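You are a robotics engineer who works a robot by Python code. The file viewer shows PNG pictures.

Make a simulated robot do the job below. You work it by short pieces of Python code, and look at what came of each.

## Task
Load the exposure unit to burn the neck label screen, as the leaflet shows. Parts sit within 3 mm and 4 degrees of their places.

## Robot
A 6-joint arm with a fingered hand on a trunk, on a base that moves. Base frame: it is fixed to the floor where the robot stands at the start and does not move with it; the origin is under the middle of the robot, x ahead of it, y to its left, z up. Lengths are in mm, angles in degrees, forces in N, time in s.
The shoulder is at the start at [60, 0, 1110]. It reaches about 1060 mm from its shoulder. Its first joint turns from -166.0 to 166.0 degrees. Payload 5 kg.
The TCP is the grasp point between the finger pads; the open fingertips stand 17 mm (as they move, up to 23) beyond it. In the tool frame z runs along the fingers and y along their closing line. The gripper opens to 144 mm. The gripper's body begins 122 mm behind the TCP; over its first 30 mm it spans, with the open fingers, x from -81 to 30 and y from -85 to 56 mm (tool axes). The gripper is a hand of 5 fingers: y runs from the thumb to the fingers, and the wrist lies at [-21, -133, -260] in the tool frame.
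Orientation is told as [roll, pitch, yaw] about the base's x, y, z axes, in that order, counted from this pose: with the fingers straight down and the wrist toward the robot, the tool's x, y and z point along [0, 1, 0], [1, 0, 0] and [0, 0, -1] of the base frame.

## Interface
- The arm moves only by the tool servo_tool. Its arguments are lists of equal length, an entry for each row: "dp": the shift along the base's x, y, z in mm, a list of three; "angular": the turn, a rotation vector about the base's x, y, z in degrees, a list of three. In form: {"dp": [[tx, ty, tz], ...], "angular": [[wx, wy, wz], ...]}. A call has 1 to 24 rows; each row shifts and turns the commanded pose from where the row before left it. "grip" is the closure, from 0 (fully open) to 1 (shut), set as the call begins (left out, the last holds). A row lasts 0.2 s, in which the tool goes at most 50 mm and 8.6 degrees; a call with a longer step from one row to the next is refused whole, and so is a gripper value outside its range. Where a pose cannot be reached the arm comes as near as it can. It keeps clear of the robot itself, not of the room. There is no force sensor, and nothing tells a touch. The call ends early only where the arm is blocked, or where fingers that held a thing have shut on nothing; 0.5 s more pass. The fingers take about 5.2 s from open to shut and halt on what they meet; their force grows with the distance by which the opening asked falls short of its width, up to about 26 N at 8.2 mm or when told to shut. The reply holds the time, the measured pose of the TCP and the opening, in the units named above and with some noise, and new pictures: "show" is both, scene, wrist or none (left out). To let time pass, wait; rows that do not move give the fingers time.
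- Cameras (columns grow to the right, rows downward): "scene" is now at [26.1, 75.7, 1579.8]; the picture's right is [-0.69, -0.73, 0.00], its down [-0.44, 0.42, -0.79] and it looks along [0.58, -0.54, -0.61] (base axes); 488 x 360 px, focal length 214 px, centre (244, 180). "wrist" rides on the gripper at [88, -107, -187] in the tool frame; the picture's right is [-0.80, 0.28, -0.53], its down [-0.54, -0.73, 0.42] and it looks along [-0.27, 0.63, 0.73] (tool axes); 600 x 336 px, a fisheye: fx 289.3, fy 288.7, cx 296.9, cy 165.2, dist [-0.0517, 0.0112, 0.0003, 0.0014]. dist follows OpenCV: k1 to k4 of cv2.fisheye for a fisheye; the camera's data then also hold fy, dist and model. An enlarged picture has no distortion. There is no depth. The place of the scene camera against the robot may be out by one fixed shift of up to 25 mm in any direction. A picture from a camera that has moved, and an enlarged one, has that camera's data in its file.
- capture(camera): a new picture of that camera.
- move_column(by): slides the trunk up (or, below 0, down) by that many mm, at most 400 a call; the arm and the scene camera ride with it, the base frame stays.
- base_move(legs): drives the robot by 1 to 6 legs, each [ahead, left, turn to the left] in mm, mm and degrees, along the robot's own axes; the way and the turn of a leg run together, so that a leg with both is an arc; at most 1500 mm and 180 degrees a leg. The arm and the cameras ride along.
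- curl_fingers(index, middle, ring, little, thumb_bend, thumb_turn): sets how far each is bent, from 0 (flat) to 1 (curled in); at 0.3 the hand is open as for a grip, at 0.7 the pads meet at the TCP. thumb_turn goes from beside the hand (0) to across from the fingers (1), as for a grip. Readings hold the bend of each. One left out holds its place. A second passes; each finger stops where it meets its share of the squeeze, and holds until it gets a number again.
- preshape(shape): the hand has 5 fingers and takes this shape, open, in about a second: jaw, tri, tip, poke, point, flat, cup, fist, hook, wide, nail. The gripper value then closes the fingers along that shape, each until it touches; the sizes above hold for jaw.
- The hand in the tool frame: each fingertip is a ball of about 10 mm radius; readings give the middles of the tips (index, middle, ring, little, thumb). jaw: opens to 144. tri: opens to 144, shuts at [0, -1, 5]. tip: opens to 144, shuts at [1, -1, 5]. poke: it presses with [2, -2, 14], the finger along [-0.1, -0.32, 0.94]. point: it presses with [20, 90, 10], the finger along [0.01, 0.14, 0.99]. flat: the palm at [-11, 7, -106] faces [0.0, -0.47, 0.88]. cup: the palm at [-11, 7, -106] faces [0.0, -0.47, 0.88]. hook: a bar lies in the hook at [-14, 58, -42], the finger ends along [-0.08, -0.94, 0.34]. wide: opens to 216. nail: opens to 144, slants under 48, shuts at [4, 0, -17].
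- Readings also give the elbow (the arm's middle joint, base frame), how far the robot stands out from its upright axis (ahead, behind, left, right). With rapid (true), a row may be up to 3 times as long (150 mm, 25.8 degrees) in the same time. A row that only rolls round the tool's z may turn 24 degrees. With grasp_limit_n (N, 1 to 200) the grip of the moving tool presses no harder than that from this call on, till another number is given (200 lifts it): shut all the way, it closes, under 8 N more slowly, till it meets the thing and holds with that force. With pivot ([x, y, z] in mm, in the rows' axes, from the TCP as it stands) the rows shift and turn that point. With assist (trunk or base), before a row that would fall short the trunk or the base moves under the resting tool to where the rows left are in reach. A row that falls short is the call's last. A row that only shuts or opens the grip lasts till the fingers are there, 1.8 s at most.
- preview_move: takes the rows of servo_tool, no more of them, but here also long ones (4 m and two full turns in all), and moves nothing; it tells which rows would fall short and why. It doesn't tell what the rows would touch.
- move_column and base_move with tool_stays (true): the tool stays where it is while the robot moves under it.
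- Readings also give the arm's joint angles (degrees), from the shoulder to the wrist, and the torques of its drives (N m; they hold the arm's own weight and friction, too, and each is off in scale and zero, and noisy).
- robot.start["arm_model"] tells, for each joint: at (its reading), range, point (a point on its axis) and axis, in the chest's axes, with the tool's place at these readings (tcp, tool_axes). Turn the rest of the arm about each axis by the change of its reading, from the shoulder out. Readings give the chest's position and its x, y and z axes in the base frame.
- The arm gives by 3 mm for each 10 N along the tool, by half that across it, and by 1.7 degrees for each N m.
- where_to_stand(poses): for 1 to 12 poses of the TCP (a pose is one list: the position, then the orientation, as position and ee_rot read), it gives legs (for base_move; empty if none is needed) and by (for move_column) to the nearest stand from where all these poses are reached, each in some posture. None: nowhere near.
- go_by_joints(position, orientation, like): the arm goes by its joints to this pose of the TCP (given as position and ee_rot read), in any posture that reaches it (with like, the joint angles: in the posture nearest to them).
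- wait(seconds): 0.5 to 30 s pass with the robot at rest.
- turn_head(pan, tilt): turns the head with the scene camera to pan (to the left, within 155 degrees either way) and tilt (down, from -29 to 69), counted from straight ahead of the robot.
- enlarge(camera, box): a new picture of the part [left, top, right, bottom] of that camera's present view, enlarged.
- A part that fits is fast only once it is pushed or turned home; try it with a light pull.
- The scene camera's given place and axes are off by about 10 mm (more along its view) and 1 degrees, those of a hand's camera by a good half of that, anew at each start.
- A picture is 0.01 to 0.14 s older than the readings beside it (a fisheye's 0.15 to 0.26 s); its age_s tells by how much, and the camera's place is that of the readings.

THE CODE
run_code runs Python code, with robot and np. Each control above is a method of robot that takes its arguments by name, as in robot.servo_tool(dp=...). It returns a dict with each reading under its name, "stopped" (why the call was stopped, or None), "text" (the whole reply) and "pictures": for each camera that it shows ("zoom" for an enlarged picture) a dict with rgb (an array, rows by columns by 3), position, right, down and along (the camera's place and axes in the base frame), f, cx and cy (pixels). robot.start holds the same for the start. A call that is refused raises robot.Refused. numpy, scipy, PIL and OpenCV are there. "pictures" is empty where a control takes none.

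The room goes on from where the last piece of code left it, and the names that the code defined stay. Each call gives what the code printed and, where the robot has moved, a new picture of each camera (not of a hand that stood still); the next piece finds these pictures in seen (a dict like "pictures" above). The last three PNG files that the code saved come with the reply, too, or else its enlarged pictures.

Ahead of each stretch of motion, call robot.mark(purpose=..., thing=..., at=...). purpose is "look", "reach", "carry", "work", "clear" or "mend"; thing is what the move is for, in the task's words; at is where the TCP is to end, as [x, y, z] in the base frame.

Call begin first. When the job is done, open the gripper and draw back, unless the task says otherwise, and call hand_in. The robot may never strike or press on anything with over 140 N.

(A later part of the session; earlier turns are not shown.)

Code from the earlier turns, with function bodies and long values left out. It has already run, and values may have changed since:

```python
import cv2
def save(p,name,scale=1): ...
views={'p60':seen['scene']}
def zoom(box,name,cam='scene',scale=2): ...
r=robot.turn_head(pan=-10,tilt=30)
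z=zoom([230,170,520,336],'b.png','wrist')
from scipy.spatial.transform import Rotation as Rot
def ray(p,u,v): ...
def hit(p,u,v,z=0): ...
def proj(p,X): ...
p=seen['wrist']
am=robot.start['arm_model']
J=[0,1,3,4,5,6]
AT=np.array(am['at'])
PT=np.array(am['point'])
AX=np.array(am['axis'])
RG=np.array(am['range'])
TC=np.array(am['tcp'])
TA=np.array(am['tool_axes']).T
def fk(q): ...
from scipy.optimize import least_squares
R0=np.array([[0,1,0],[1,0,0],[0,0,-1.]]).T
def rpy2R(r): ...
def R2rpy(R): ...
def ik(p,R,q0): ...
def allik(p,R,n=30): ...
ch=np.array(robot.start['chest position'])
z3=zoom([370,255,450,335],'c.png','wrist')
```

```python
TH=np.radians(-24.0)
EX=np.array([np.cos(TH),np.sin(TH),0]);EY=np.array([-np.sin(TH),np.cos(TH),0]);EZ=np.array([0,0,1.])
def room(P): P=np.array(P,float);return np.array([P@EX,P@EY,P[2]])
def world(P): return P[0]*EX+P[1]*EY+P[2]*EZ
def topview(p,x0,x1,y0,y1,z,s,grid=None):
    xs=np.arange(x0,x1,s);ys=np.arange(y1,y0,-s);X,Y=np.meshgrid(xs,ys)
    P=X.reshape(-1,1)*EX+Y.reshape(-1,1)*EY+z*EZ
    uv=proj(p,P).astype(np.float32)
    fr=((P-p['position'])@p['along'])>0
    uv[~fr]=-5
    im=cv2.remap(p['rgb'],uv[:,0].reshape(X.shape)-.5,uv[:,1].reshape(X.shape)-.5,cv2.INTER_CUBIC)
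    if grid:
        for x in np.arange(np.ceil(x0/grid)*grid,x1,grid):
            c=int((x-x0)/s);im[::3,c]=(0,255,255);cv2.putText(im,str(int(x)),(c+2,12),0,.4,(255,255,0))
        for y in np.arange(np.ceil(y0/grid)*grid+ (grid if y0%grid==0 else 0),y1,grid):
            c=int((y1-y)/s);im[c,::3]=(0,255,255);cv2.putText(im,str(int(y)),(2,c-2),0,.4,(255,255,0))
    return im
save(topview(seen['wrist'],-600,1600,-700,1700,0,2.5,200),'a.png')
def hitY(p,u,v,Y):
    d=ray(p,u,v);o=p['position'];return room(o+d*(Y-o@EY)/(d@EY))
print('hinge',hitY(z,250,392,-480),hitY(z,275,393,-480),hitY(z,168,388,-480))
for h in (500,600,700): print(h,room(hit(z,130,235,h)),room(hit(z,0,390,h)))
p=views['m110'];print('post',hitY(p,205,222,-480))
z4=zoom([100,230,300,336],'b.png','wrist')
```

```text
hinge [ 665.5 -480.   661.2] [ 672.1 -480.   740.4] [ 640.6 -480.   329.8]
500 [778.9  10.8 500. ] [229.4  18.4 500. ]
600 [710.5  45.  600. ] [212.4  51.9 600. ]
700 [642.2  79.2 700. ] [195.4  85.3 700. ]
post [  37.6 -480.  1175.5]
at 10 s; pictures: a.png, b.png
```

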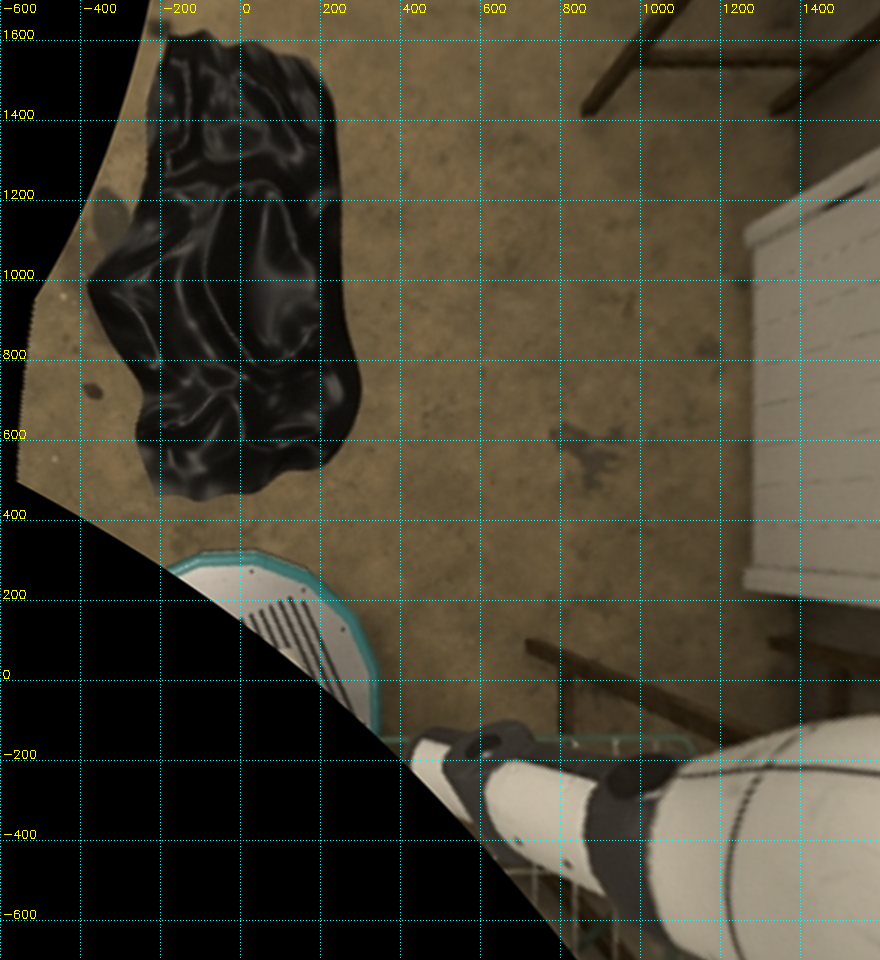

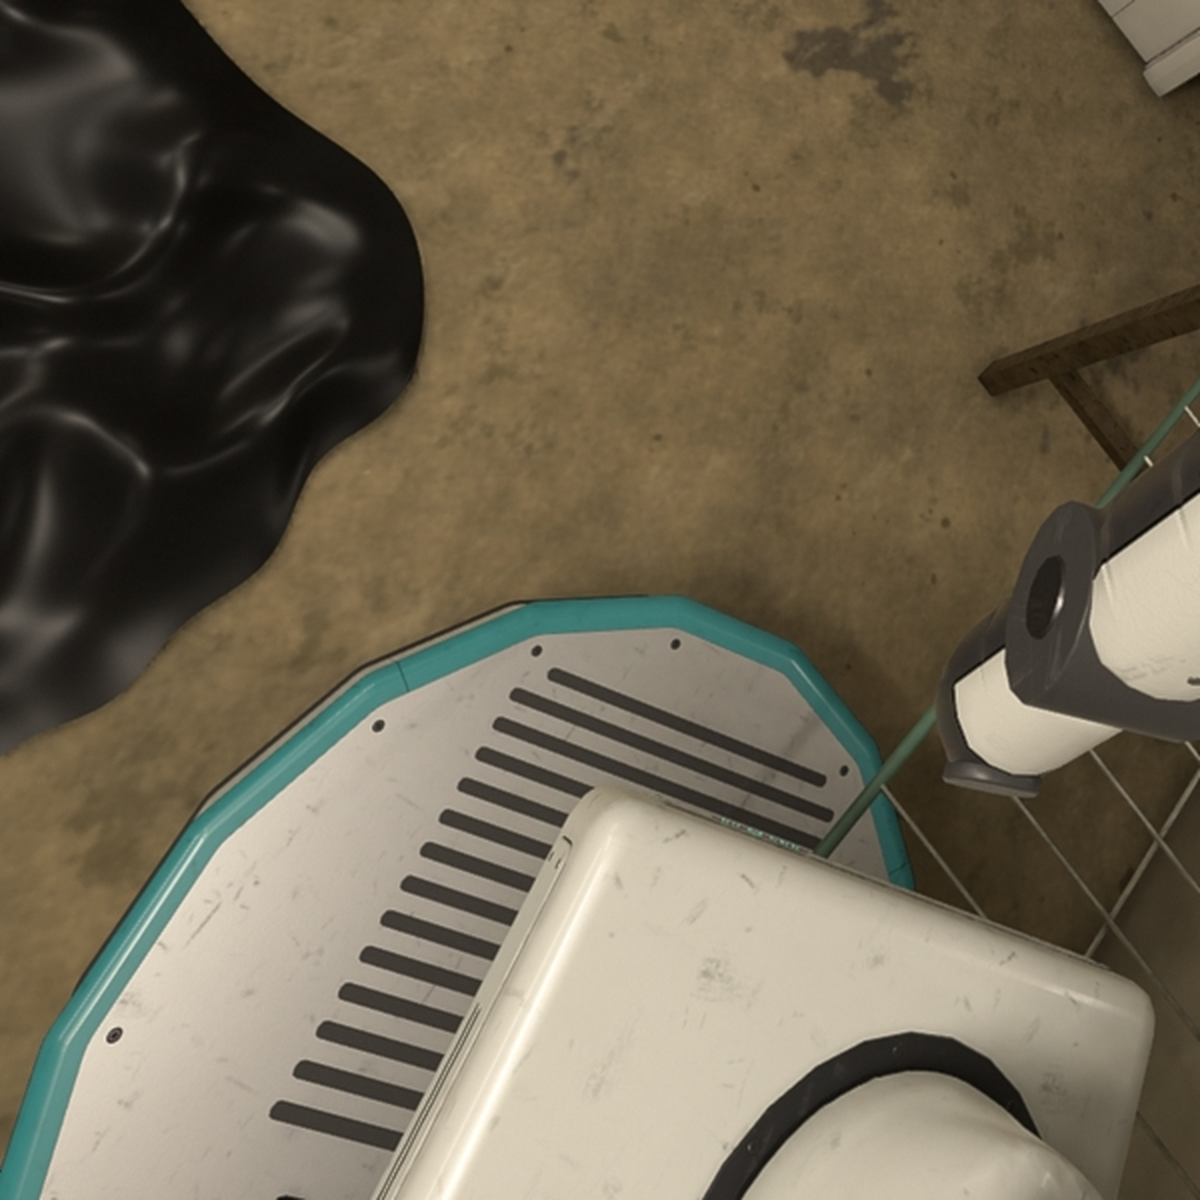

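```python
z5=zoom([90,270,400,336],'a.png','wrist')
save(topview(z4,-300,900,-300,900,0,1.2,100),'b.png')
print(robot.where_to_stand(poses=[list(world([1000,-150,950]))+[0,0,-114]]))
```

```text
{'stopped': None, 'text': 'legs: [[600.0, 150.0, 0.0]]\nby: 0.0', 'legs': [[600.0, 150.0, 0.0]], 'by': 0.0, 'pictures': {}}
at 10 s; pictures: scene, wrist, a.png, b.png
```

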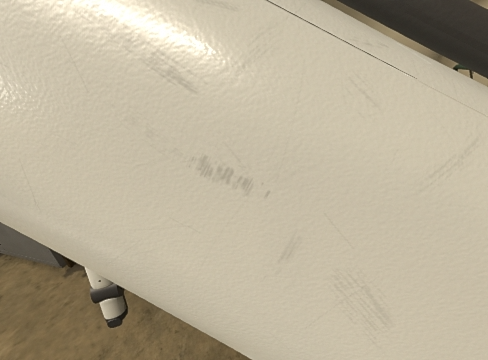

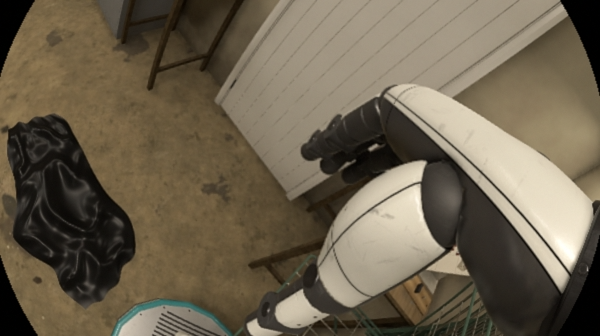

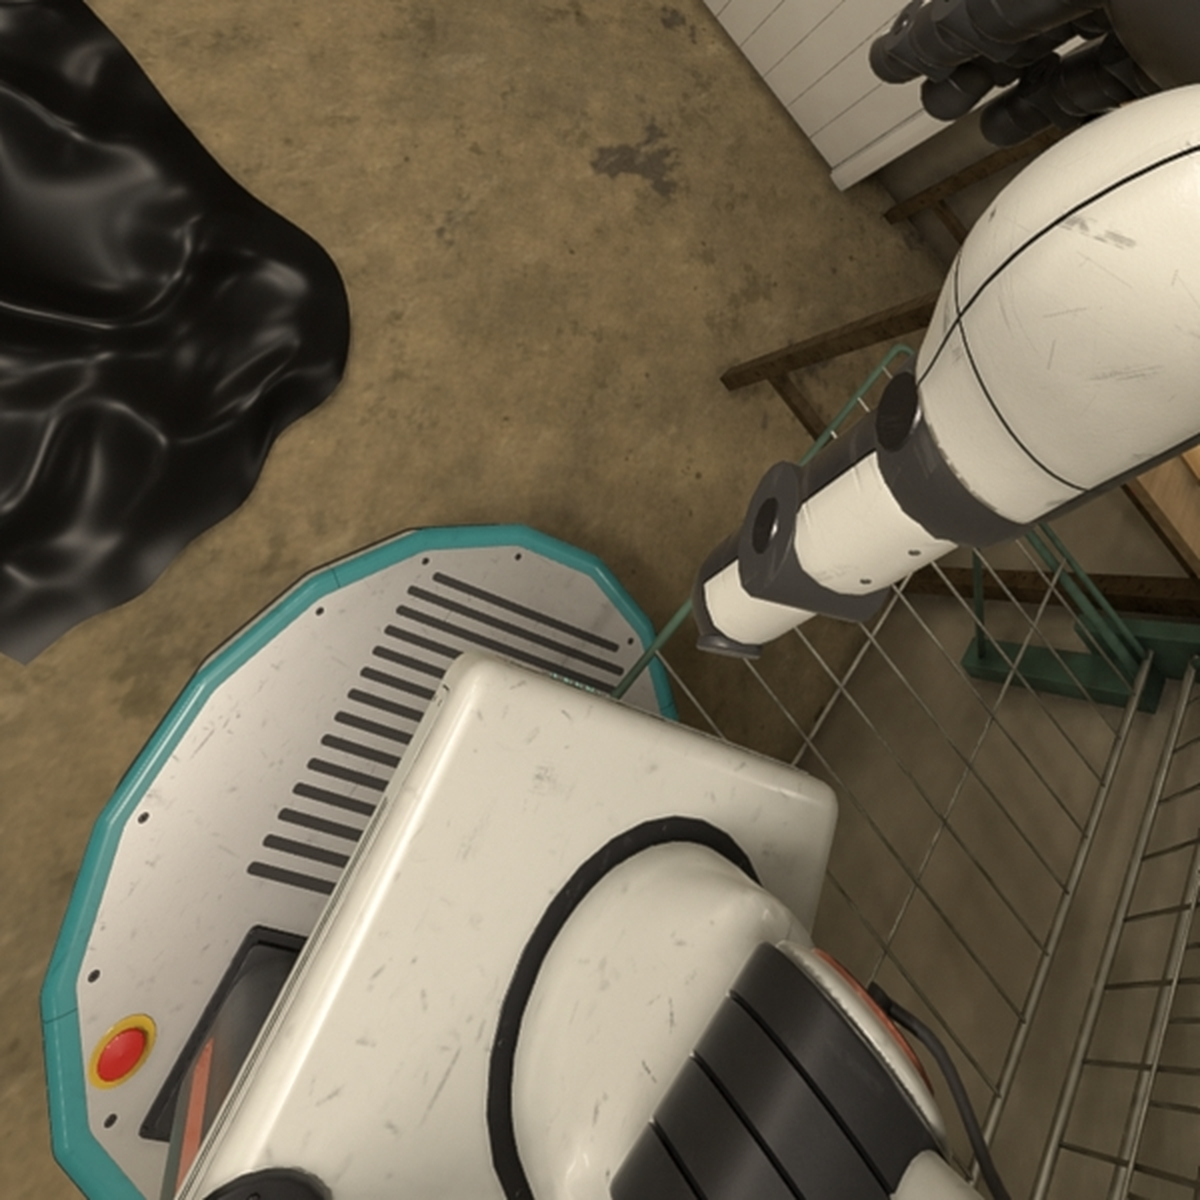

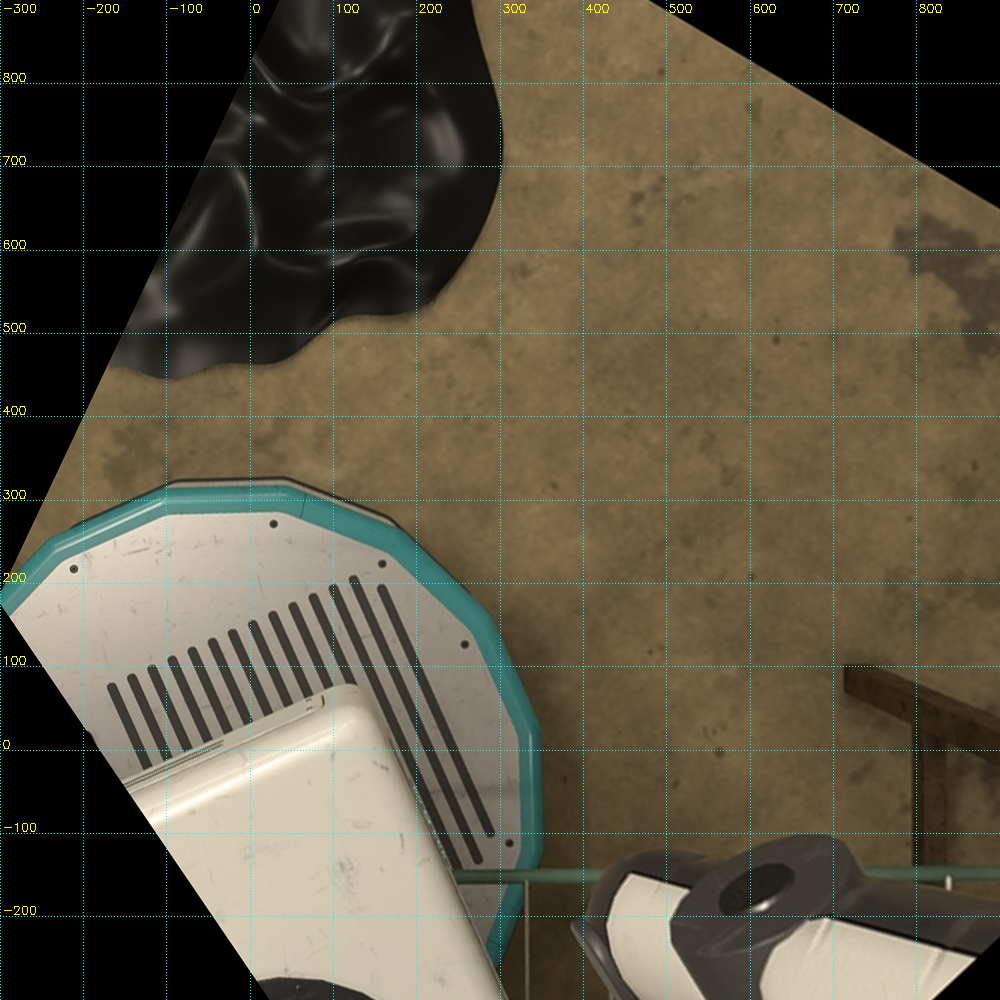

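```python
last=r
def pose_room(r):
    x,y,h=r['robot x, y, heading'];P=room([x,y,0]);return np.array([P[0],P[1],h-np.degrees(TH)])
def legs_to(cur,wps):
    legs=[];cur=np.array(cur,float)
    for w in wps:
        w=np.array(w,float);d=w[:2]-cur[:2];a=np.radians(w[2]-cur[2]);m=np.radians(cur[2])+a/2
        k=1 if abs(a)<1e-6 else (a/2)/np.sin(a/2)
        legs.append([float(k*(np.cos(m)*d[0]+np.sin(m)*d[1])),float(k*(-np.sin(m)*d[0]+np.cos(m)*d[1])),float(np.degrees(a))]);cur=w
    return legs
def hitX(p,u,v,X):
    d=ray(p,u,v);o=p['position'];return room(o+d*(X-o@EX)/(d@EX))
print(hitX(z,407,306,670))
L=legs_to(pose_room(last),[(60,115,-35),(325,185,-55)]);print(L)
robot.mark(purpose="reach",thing="exposure unit table",at=list(world([695,72,1383])))
last=robot.base_move(legs=L);print(last['stopped'],pose_room(last),last['text'])
```

```text
[ 670.  -219.  1203.9]
[[48.831971485006875, 125.41994230972956, -58.800000000000004], [138.58835859011467, 238.08769296250466, -20.0]]
None [312.4 181.  -54.9] t: 15.2
position: [655.9, -213.1, 1382.9]
ee_rot: [-0.1, -0.1, -78.7]
width: 143.8
shape: jaw
bend: [0.3, 0.3, 0.3, 0.3, 0.3, 0.97]
fingertips: [[9.0, 81.1, 5.2], [-16.3, 83.4, 5.9], [-39.4, 82.9, 0.4], [-61.0, 79.5, -25.8], [-0.5, -83.2, 2.8]]
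joint angles: [-62.6, -25.6, 0.0, 92.4, -70.3, 114.6, 16.9]
joint torques: [-0.81, -4.06, 0.26, -13.69, -1.32, -2.0, -0.19]
elbow: [262.2, 13.5, 1449.3]
trunk travel left (down, up): [-519.0, 71.0]
robot x, y, heading: [359.0, 38.3, -78.9]
stands out: [413.0, 319.0, 344.0, 319.0]
chest position: [362.6, 38.8, 1109.8]
chest axes: [[0.1963, -0.9805, 0.0001], [0.9805, 0.1963, -0.0008], [0.0008, 0.0002, 1.0]]
head pan, tilt: [-9.9, 29.9]
at 15 s; pictures: scene, wrist
```

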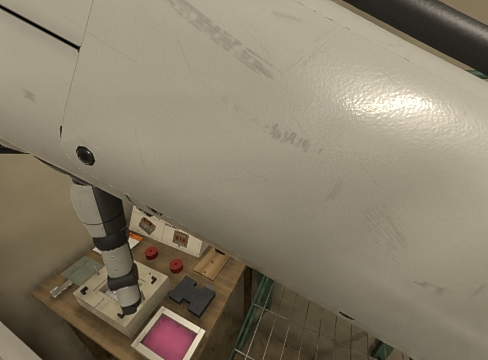

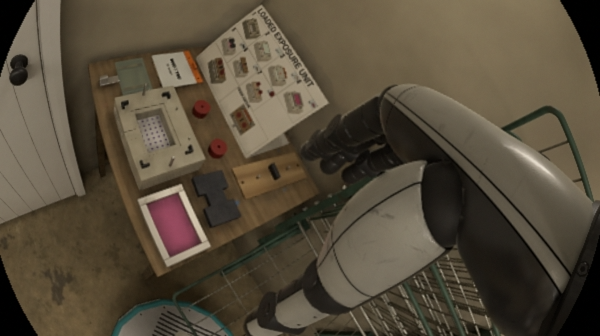

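```python
W1={}
W1['all']=zoom([80,30,330,280],'a.png','wrist')
W1['leaf']=zoom([185,0,345,160],'b.png','wrist')
W1['unit']=zoom([90,45,230,195],'c.png','wrist')
W1['raw']=seen['wrist'];S1=seen['scene']
```

```text
at 15 s; pictures: a.png, b.png, c.png
```

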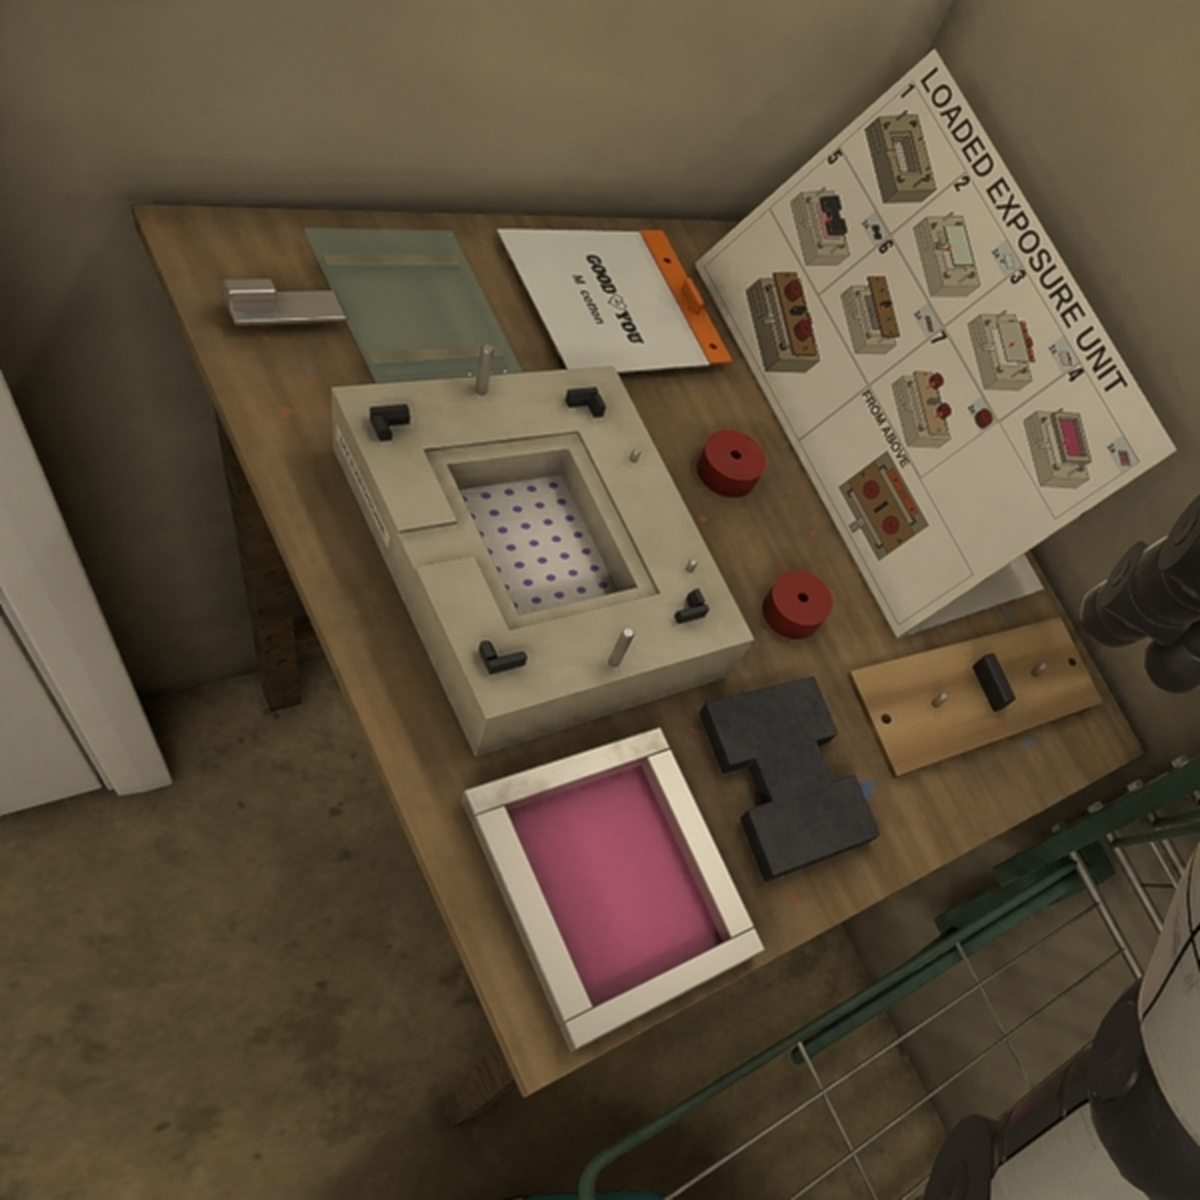

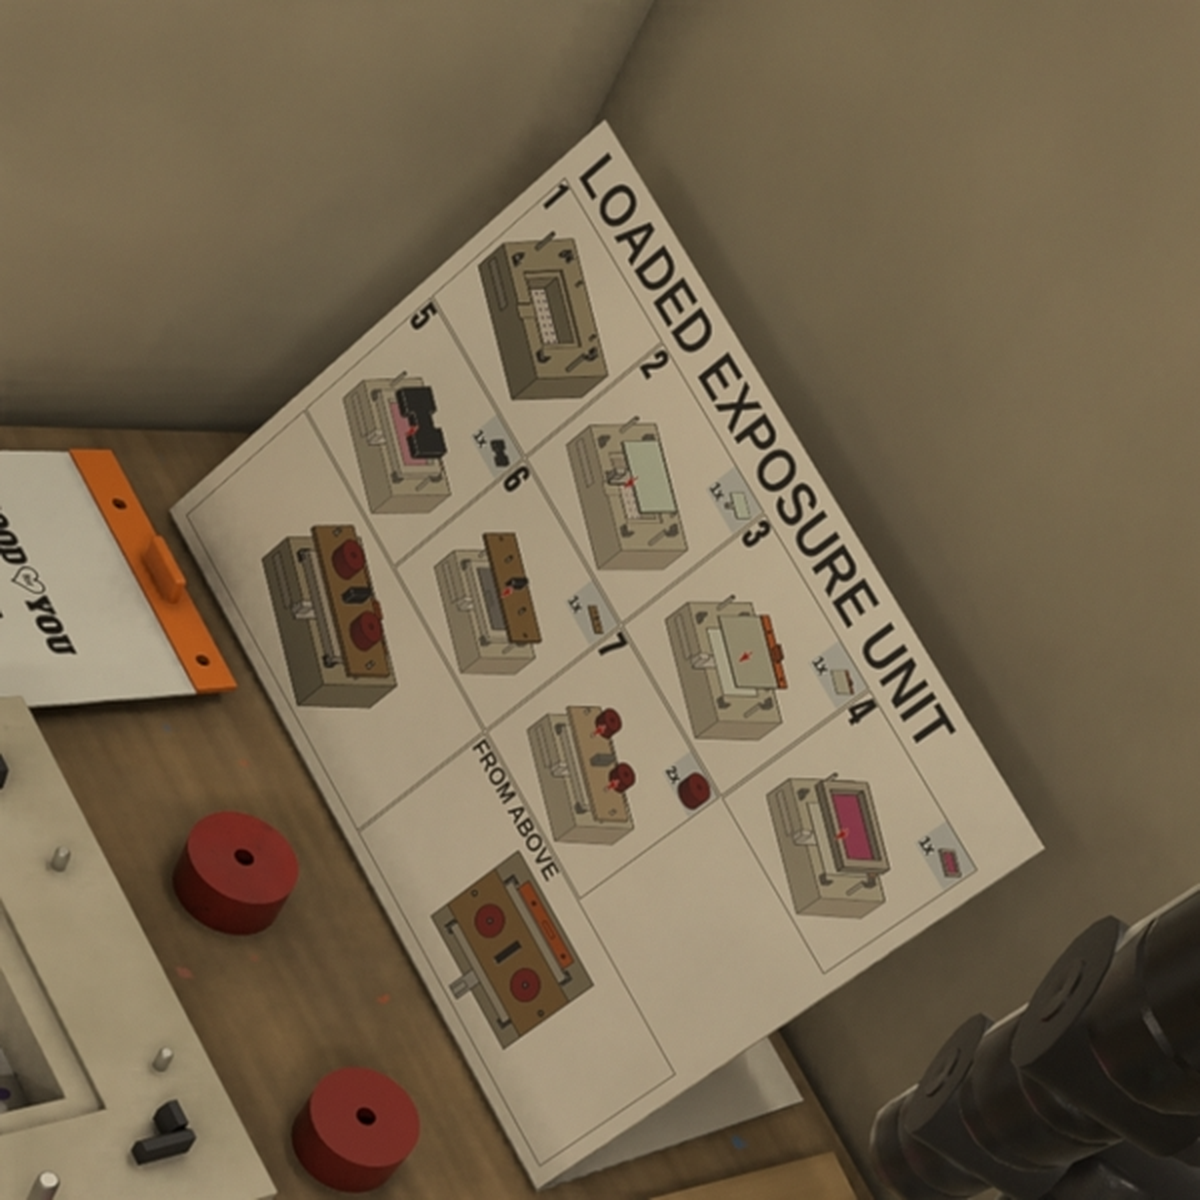

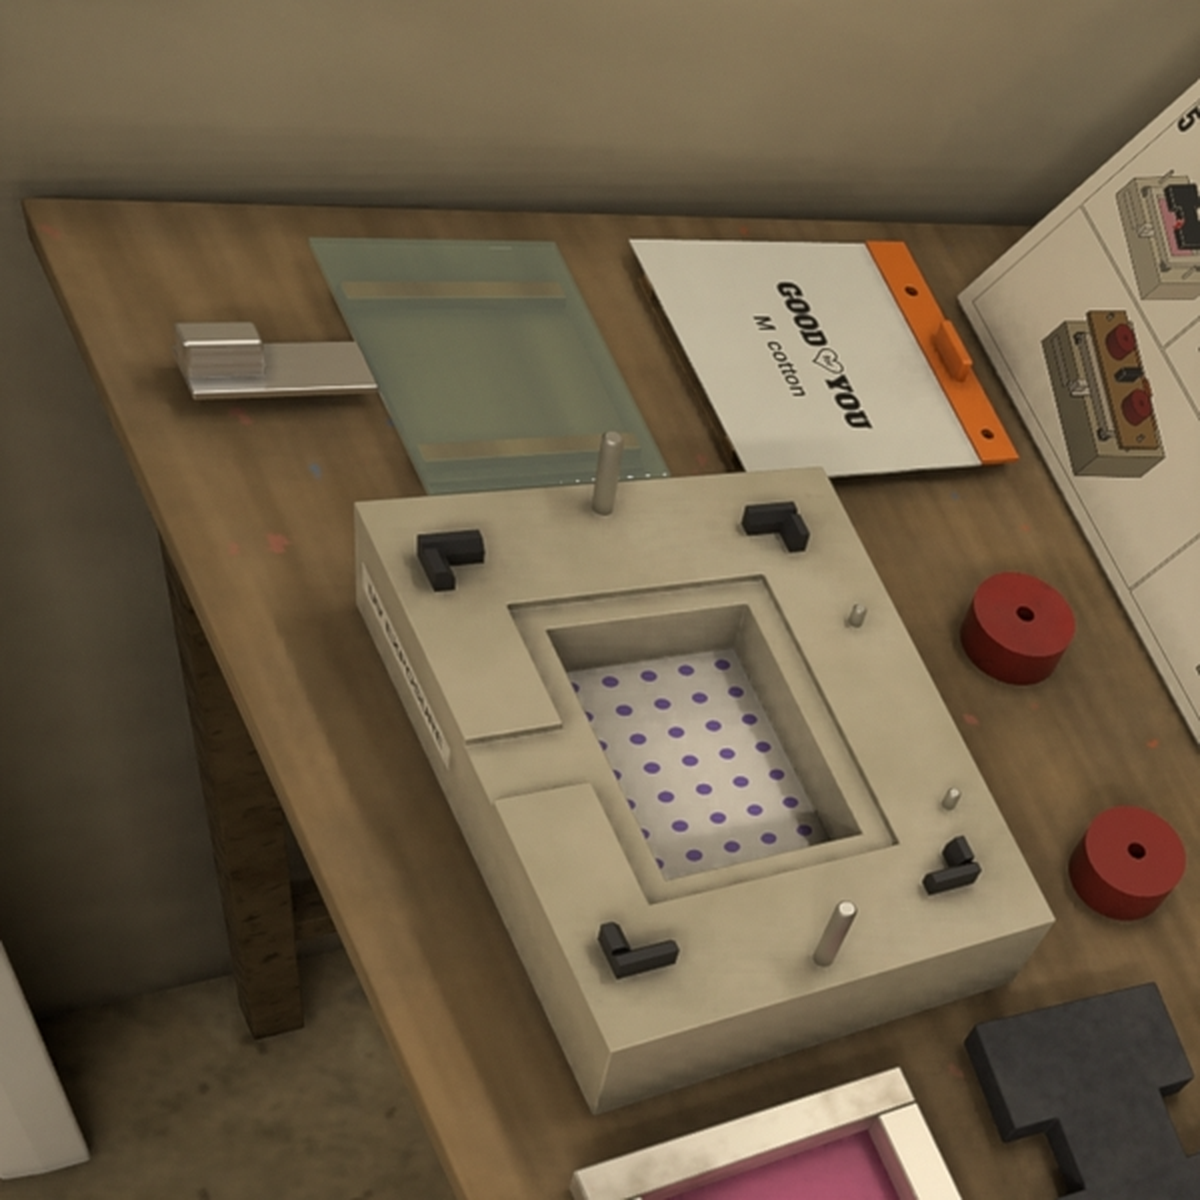

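```python
def Z(box,cam='wrist'):
    return robot.enlarge(camera=cam,box=[float(b) for b in box])['pictures']['zoom']
p=W1['leaf']
cs=[(605,120),(1045,848),(537,1187),(170,512)]
ds=[ray(p,u/2,v/2) for u,v in cs]
# parallelogram depth
A=np.c_[-ds[1],ds[2],-ds[3]];l=np.linalg.solve(A,-ds[0]);C=[p['position']+1000*ds[0]]+[p['position']+1000*l[i]*ds[i+1] for i in range(3)]
w=np.linalg.norm(C[1]-C[0]);h=np.linalg.norm(C[3]-C[0]);print(w,h)
Wd=2000;Hd=int(Wd*h/w)
U,V=np.meshgrid((np.arange(Wd)+.5)/Wd,(np.arange(Hd)+.5)/Hd)
P=C[0]+U.reshape(-1,1)*(C[1]-C[0])+V.reshape(-1,1)*(C[3]-C[0])
out=np.zeros((Hd,Wd,3),np.uint8)
for box in ([190,0,280,90],[245,0,335,90],[190,70,280,160],[245,60,335,150]):
    zz=Z(box);uv=proj(zz,P).astype(np.float32)
    im=cv2.remap(zz['rgb'],uv[:,0].reshape(U.shape)-.5,uv[:,1].reshape(U.shape)-.5,cv2.INTER_CUBIC)
    m=((uv>3)&(uv<597)).all(1).reshape(U.shape);out[m]=im[m];print(zz['f'],zz['position'],zz['cx'],zz['cy'])
out=np.clip(out*1.4,0,255).astype(np.uint8)
save(out[:,:1020],'a.png');save(out[:,980:],'b.png')
print(W1['raw']['position'])
```

```text
419.668613737896 302.22834721463255
1379.3 [ 720.3  -93.  1570.6] 654.3 968.9
1501.0 [ 720.3  -93.  1570.6] 342.5 1001.5
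1712.5 [ 720.3  -93.  1570.6] 699.7 627.6
1781.8 [ 720.3  -93.  1570.6] 346.3 693.7
[ 720.3  -93.  1570.6]
at 15 s; pictures: a.png, b.png
```

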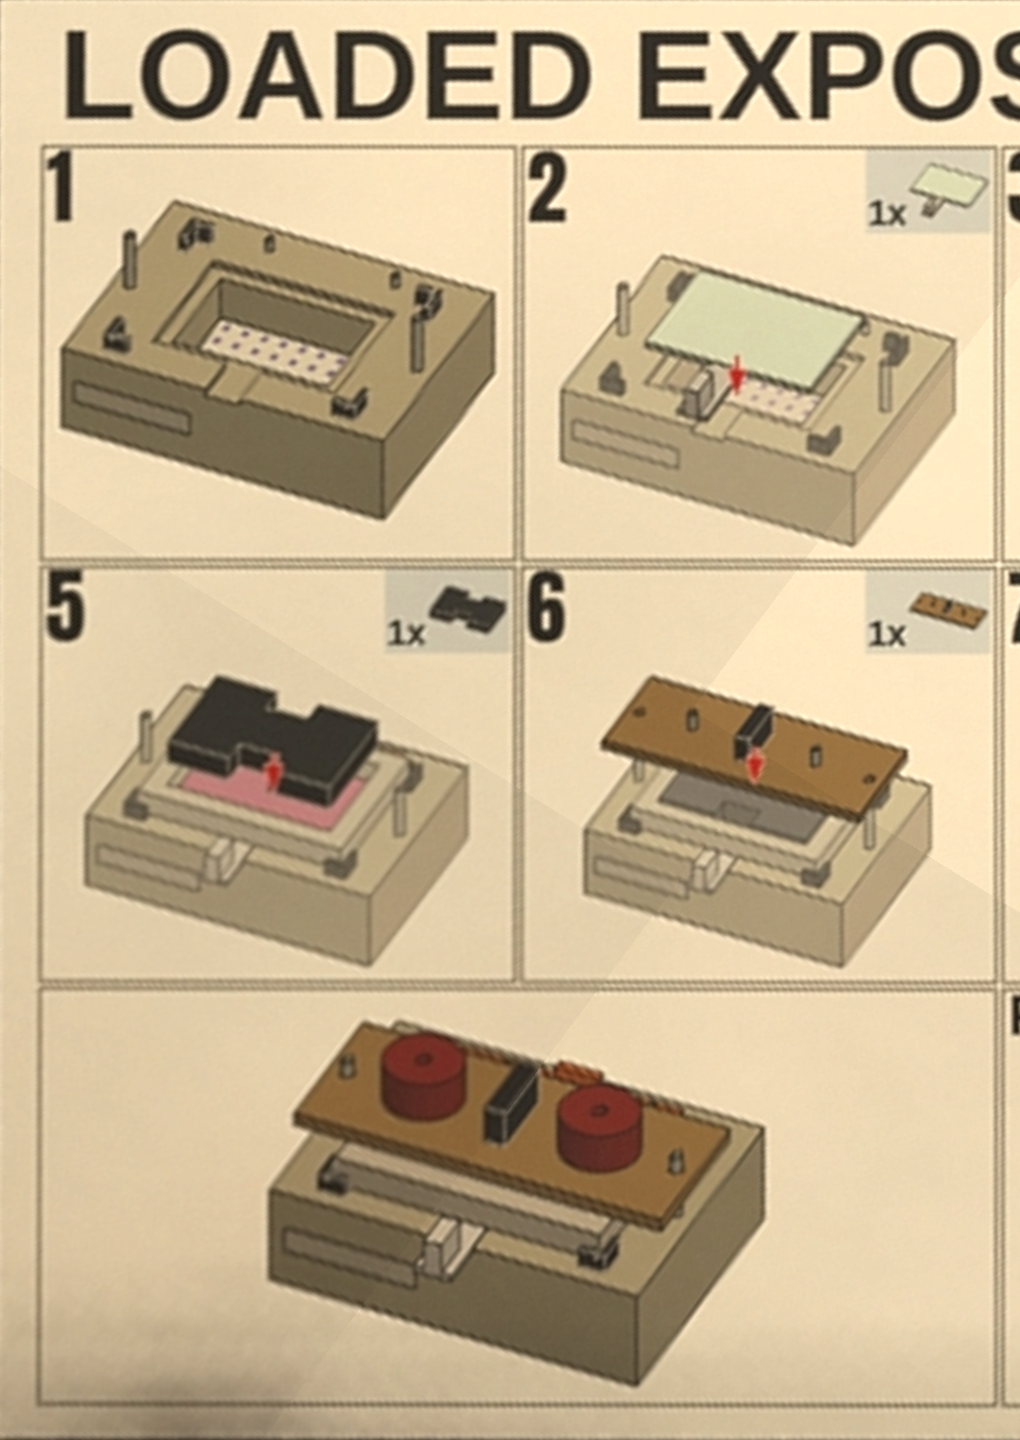

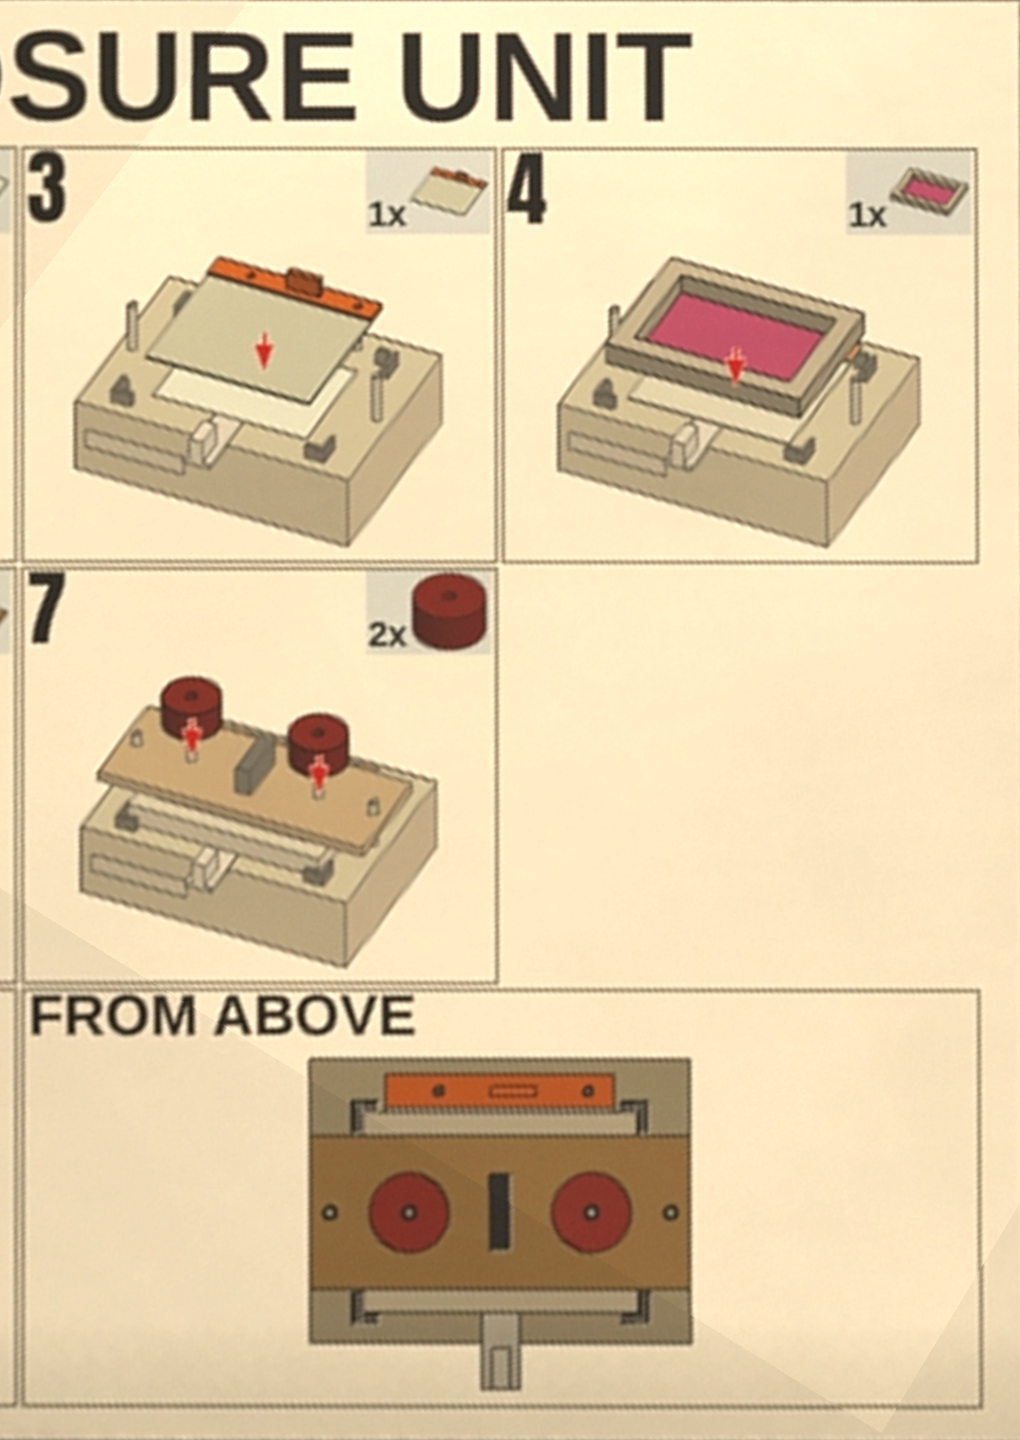

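```python
def tri(obs):
    A=np.zeros((3,3));b=np.zeros(3)
    for p,u,v in obs:
        d=ray(p,u,v);M=np.eye(3)-np.outer(d,d);A+=M;b+=M@p['position']
    X=np.linalg.solve(A,b)
    return room(X),[round(float(np.linalg.norm(np.cross(X-p['position'],ray(p,u,v)))),1) for p,u,v in obs]
print(tri([(z3,741/2,675/2),(W1['all'],1072/2,662/2)]))
print(tri([(z3,728/2,803/2),(W1['all'],1100/2,700/2)]))
def tiles(cam,x0,y0,x1,y1,sz):
    out=[];sy=sz if cam=='wrist' else sz*360/488
    nx=max(1,int(np.ceil((x1-x0-sz)/(sz*.9)))+1);ny=max(1,int(np.ceil((y1-y0-sy)/(sy*.9)))+1)
    for y in np.linspace(y0,max(y0,y1-sy),ny):
        for x in np.linspace(x0,max(x0,x1-sz),nx):
            out.append(Z([x,y,x+sz,y+sy],cam))
    return out
def sample(T,P,shape):
    out=np.zeros(shape+(3,),np.float32);ws=np.zeros(shape,np.float32)
    for p in T:
        uv=proj(p,P).astype(np.float32);H,Wd=p['rgb'].shape[:2]
        u=uv[:,0].reshape(shape);v=uv[:,1].reshape(shape)
        w=np.clip(np.minimum(np.minimum(u,Wd-u),np.minimum(v,H-v))-2,0,40)*(((P-p['position'])@p['along'])>0).reshape(shape)
        if w.max()<=0: continue
        out+=cv2.remap(p['rgb'],u-.5,v-.5,cv2.INTER_CUBIC)*w[...,None];ws+=w
    return out/np.maximum(ws,1e-6)[...,None]
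def ortho(T,x0,x1,y0,y1,z,s,grid=None,gain=1.3):
    # seen as the robot sees it: X' to the left, Y' downward
    xs=np.arange(x1,x0,-s)-s/2;ys=np.arange(y0,y1,s)+s/2;X,Y=np.meshgrid(xs,ys)
    P=X.reshape(-1,1)*EX+Y.reshape(-1,1)*EY+z*EZ
    im=np.clip(sample(T,P,X.shape)*gain,0,255).astype(np.uint8)
    if grid:
        for x in np.arange(np.floor(x0/grid+1)*grid,x1,grid):
            c=int((x1-x)/s);im[::6,c]=(0,255,255);cv2.putText(im,str(int(x)),(c+2,12),0,.4,(255,255,0))
        for y in np.arange(np.floor(y0/grid+1)*grid,y1,grid):
            c=int((y-y0)/s);im[c,::6]=(0,255,255);cv2.putText(im,str(int(y)),(2,c-2),0,.4,(255,255,0))
    return im
T1=tiles('wrist',85,40,320,280,85)
T1s=tiles('scene',30,230,250,360,80)
print(len(T1),len(T1s))
zs=zoom([30,200,250,360],'b.png')
zf=Z([0,200,260,336])
save(topview(zf,0,1400,-100,1000,0,1.4,100),'c.png')
```

```text
(array([ 835.7, -466.3,  835.2]), [0.9, 0.9])
(array([ 787. , -477.5,  832.7]), [0.4, 0.4])
12 9
at 15 s; pictures: b.png, c.png
```

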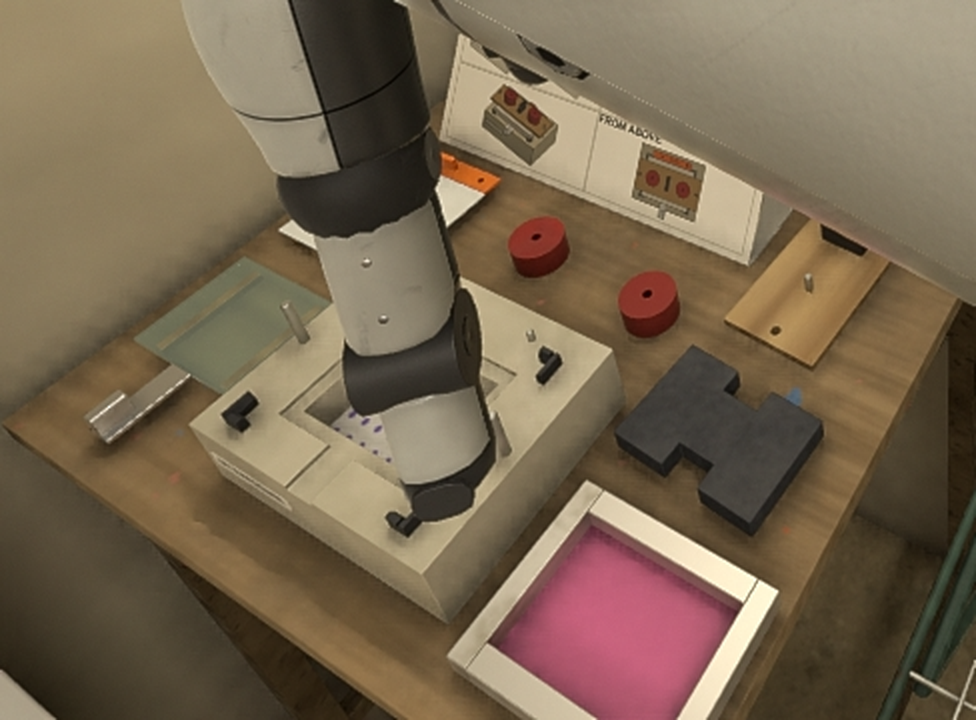

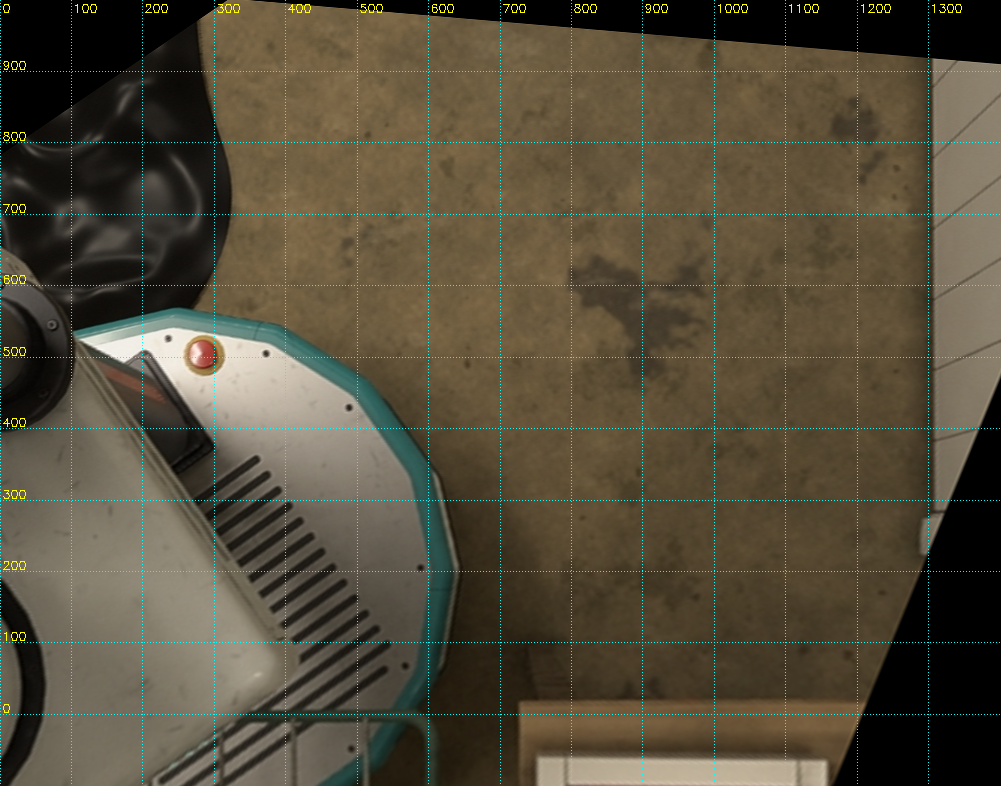

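```python
save(ortho(T1,680,1420,-540,160,825,0.6,50),'a.png')
for n,a,b in [('unit corner',(480,715),(428,570)),('frame c',(662,729),(586,482)),('w1',(736,455),(536,237)),('w2',(803,597),(647,294)),('hole',(886,719),(776,331)),('table c',(133,207),(4,423)),('foam',(814,678),(693,346))]:
    print(n,tri([(W1['all'],a[0]/2,a[1]/2),(zs,b[0]/2,b[1]/2)]))
```

```text
unit corner (array([958.5,  50. , 843.8]), [5.1, 5.1])
frame c (array([911.3, -58.7, 827. ]), [0.3, 0.3])
w1 (array([1141.8, -229.4,  825.8]), [2.3, 2.3])
w2 (array([ 983.3, -217.1,  836.1]), [1.8, 1.8])
hole (array([ 853. , -240.3,  827.5]), [1.0, 1.0])
table c (array([1531.8,  103.4,  711.2]), [2.1, 2.1])
foam (array([ 909.3, -191.9,  833.2]), [1.2, 1.2])
at 15 s; pictures: a.png
```

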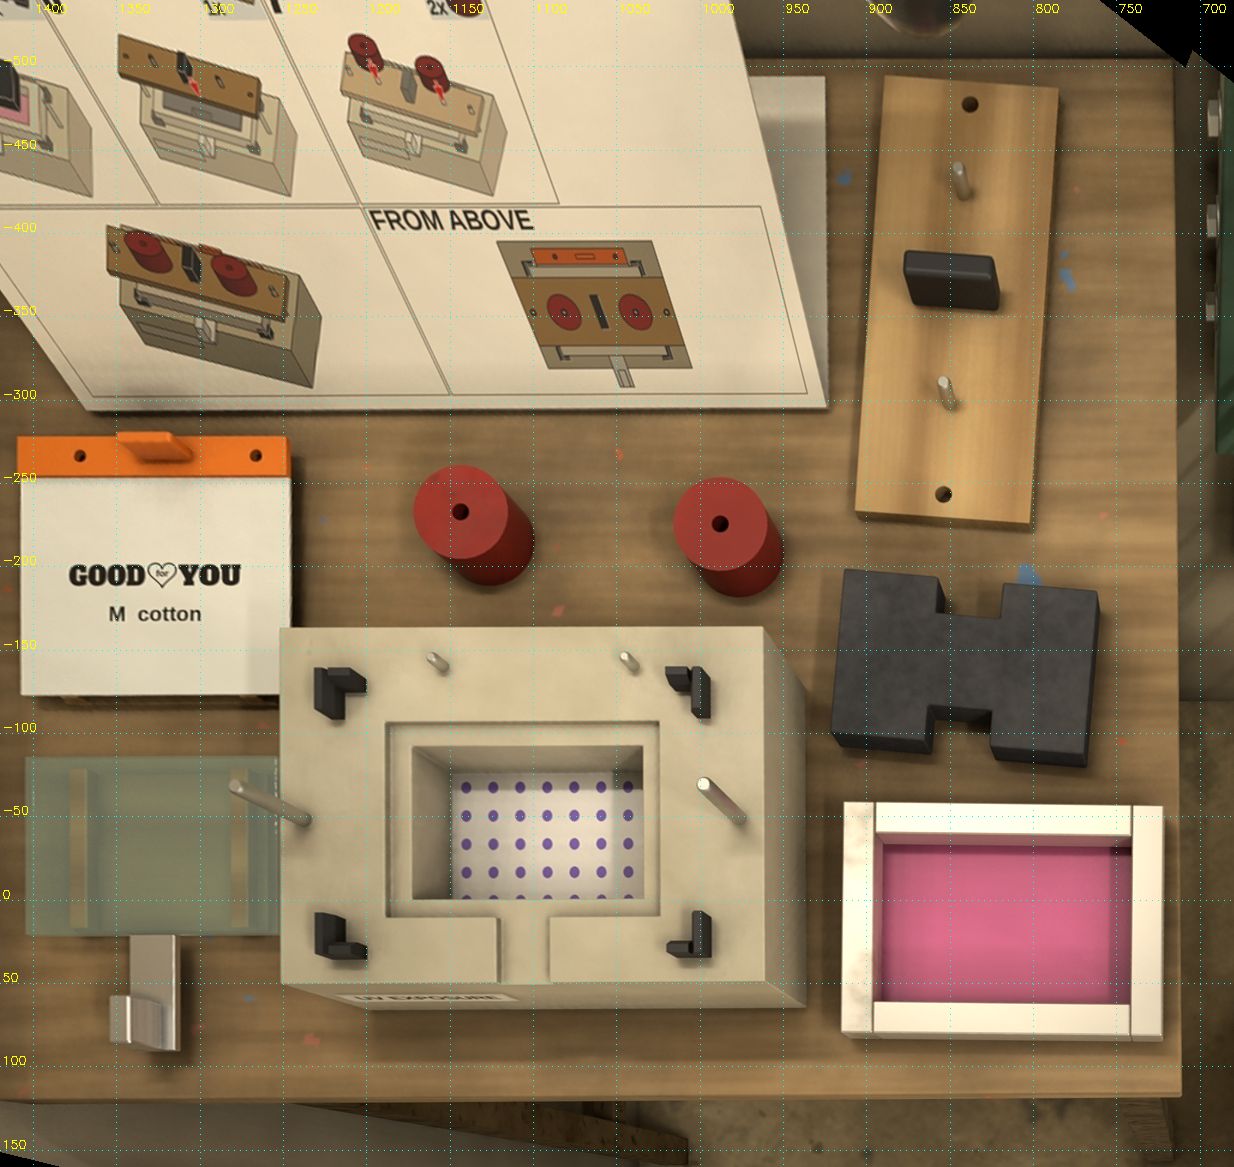

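```python
def pose_room(r):
    c=room(r['chest position']);a=r['chest axes'][0];return np.array([c[0],c[1],np.degrees(np.arctan2(a[1],a[0])-TH)])
print(pose_room(last))
p=W1['all']
for n,(u,v) in dict(wall=(200,685),cas1=(118,795),cas2=(172,782)).items(): print(n,room(hit(p,u/2,v/2,0)))
print('tablecorner',room(hit(p,133/2,207/2,825)))
L=legs_to(pose_room(last),[(420,248,-55),(595,445,-55),(895,495,-90)]);print(L)
robot.mark(purpose="reach",thing="exposure unit table",at=list(world([1125,185,1383])))
last=robot.base_move(legs=L);print(last['stopped'],pose_room(last),last['text'])
```

```text
[315.5 182.9 -54.7]
wall [1413.1  163.5    0. ]
cas1 [1293.6  274.9    0. ]
cas2 [1291.2  224.6    0. ]
tablecorner [1420.9  119.1  825. ]
[[6.996766269222235, 122.93044282935844, -0.32116958447334554], [-60.99707636349832, 256.34616571172967, 0.0], [43.194360369372575, 305.884183116929, -35.0]]
None [894.1 495.7 -89.7] t: 19.5
position: [1112.3, -285.3, 1382.6]
ee_rot: [-0.2, 0.0, -113.7]
width: 143.8
shape: jaw
bend: [0.3, 0.3, 0.3, 0.3, 0.3, 0.97]
fingertips: [[9.0, 81.1, 5.2], [-16.3, 83.4, 5.9], [-39.4, 82.9, 0.4], [-61.0, 79.5, -25.8], [-0.5, -83.2, 2.8]]
joint angles: [-62.3, -25.8, 0.0, 92.4, -70.2, 114.6, 16.6]
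joint torques: [-0.45, -6.09, 0.38, -13.66, -1.36, -1.9, -0.22]
elbow: [917.0, 126.7, 1447.5]
trunk travel left (down, up): [-519.0, 71.0]
robot x, y, heading: [1015.3, 87.4, -113.6]
stands out: [414.0, 319.0, 345.0, 319.0]
chest position: [1018.4, 89.2, 1110.9]
chest axes: [[-0.4023, -0.9155, -0.0003], [0.9155, -0.4023, -0.0027], [0.0024, -0.0014, 1.0]]
head pan, tilt: [-9.9, 29.9]
at 20 s; pictures: scene, wrist
```

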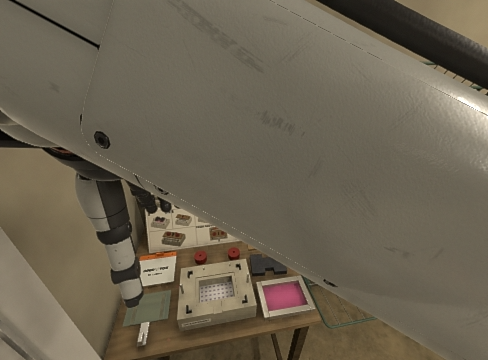

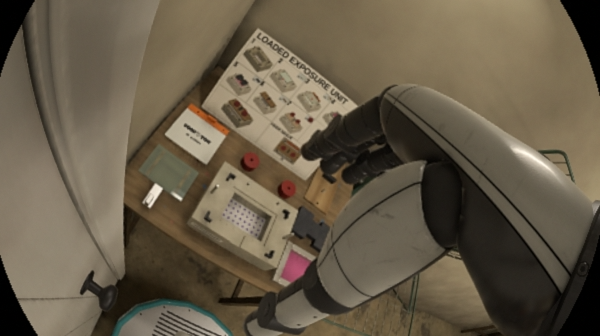

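```python
T2=tiles('wrist',115,70,350,300,85)
T2s=tiles('scene',110,235,330,355,80)
print([ (p['position'].tolist(),p['along'].tolist()) for p in T2[::4]])
r=robot.capture(camera='wrist');print(r['text'])
save(ortho(T2,680,1440,-540,160,825,0.6,50),'a.png')
save(ortho(T2s,680,1440,-540,160,825,0.6,50),'b.png')
```

```text
[([1235.3, -223.6, 1571.0], [-0.4987, -0.4649, -0.7315]), ([1235.3, -223.6, 1571.0], [-0.4987, -0.4649, -0.7315]), ([1235.3, -223.6, 1571.0], [-0.4987, -0.4649, -0.7315])]
taken
at 20 s; pictures: a.png, b.png
```

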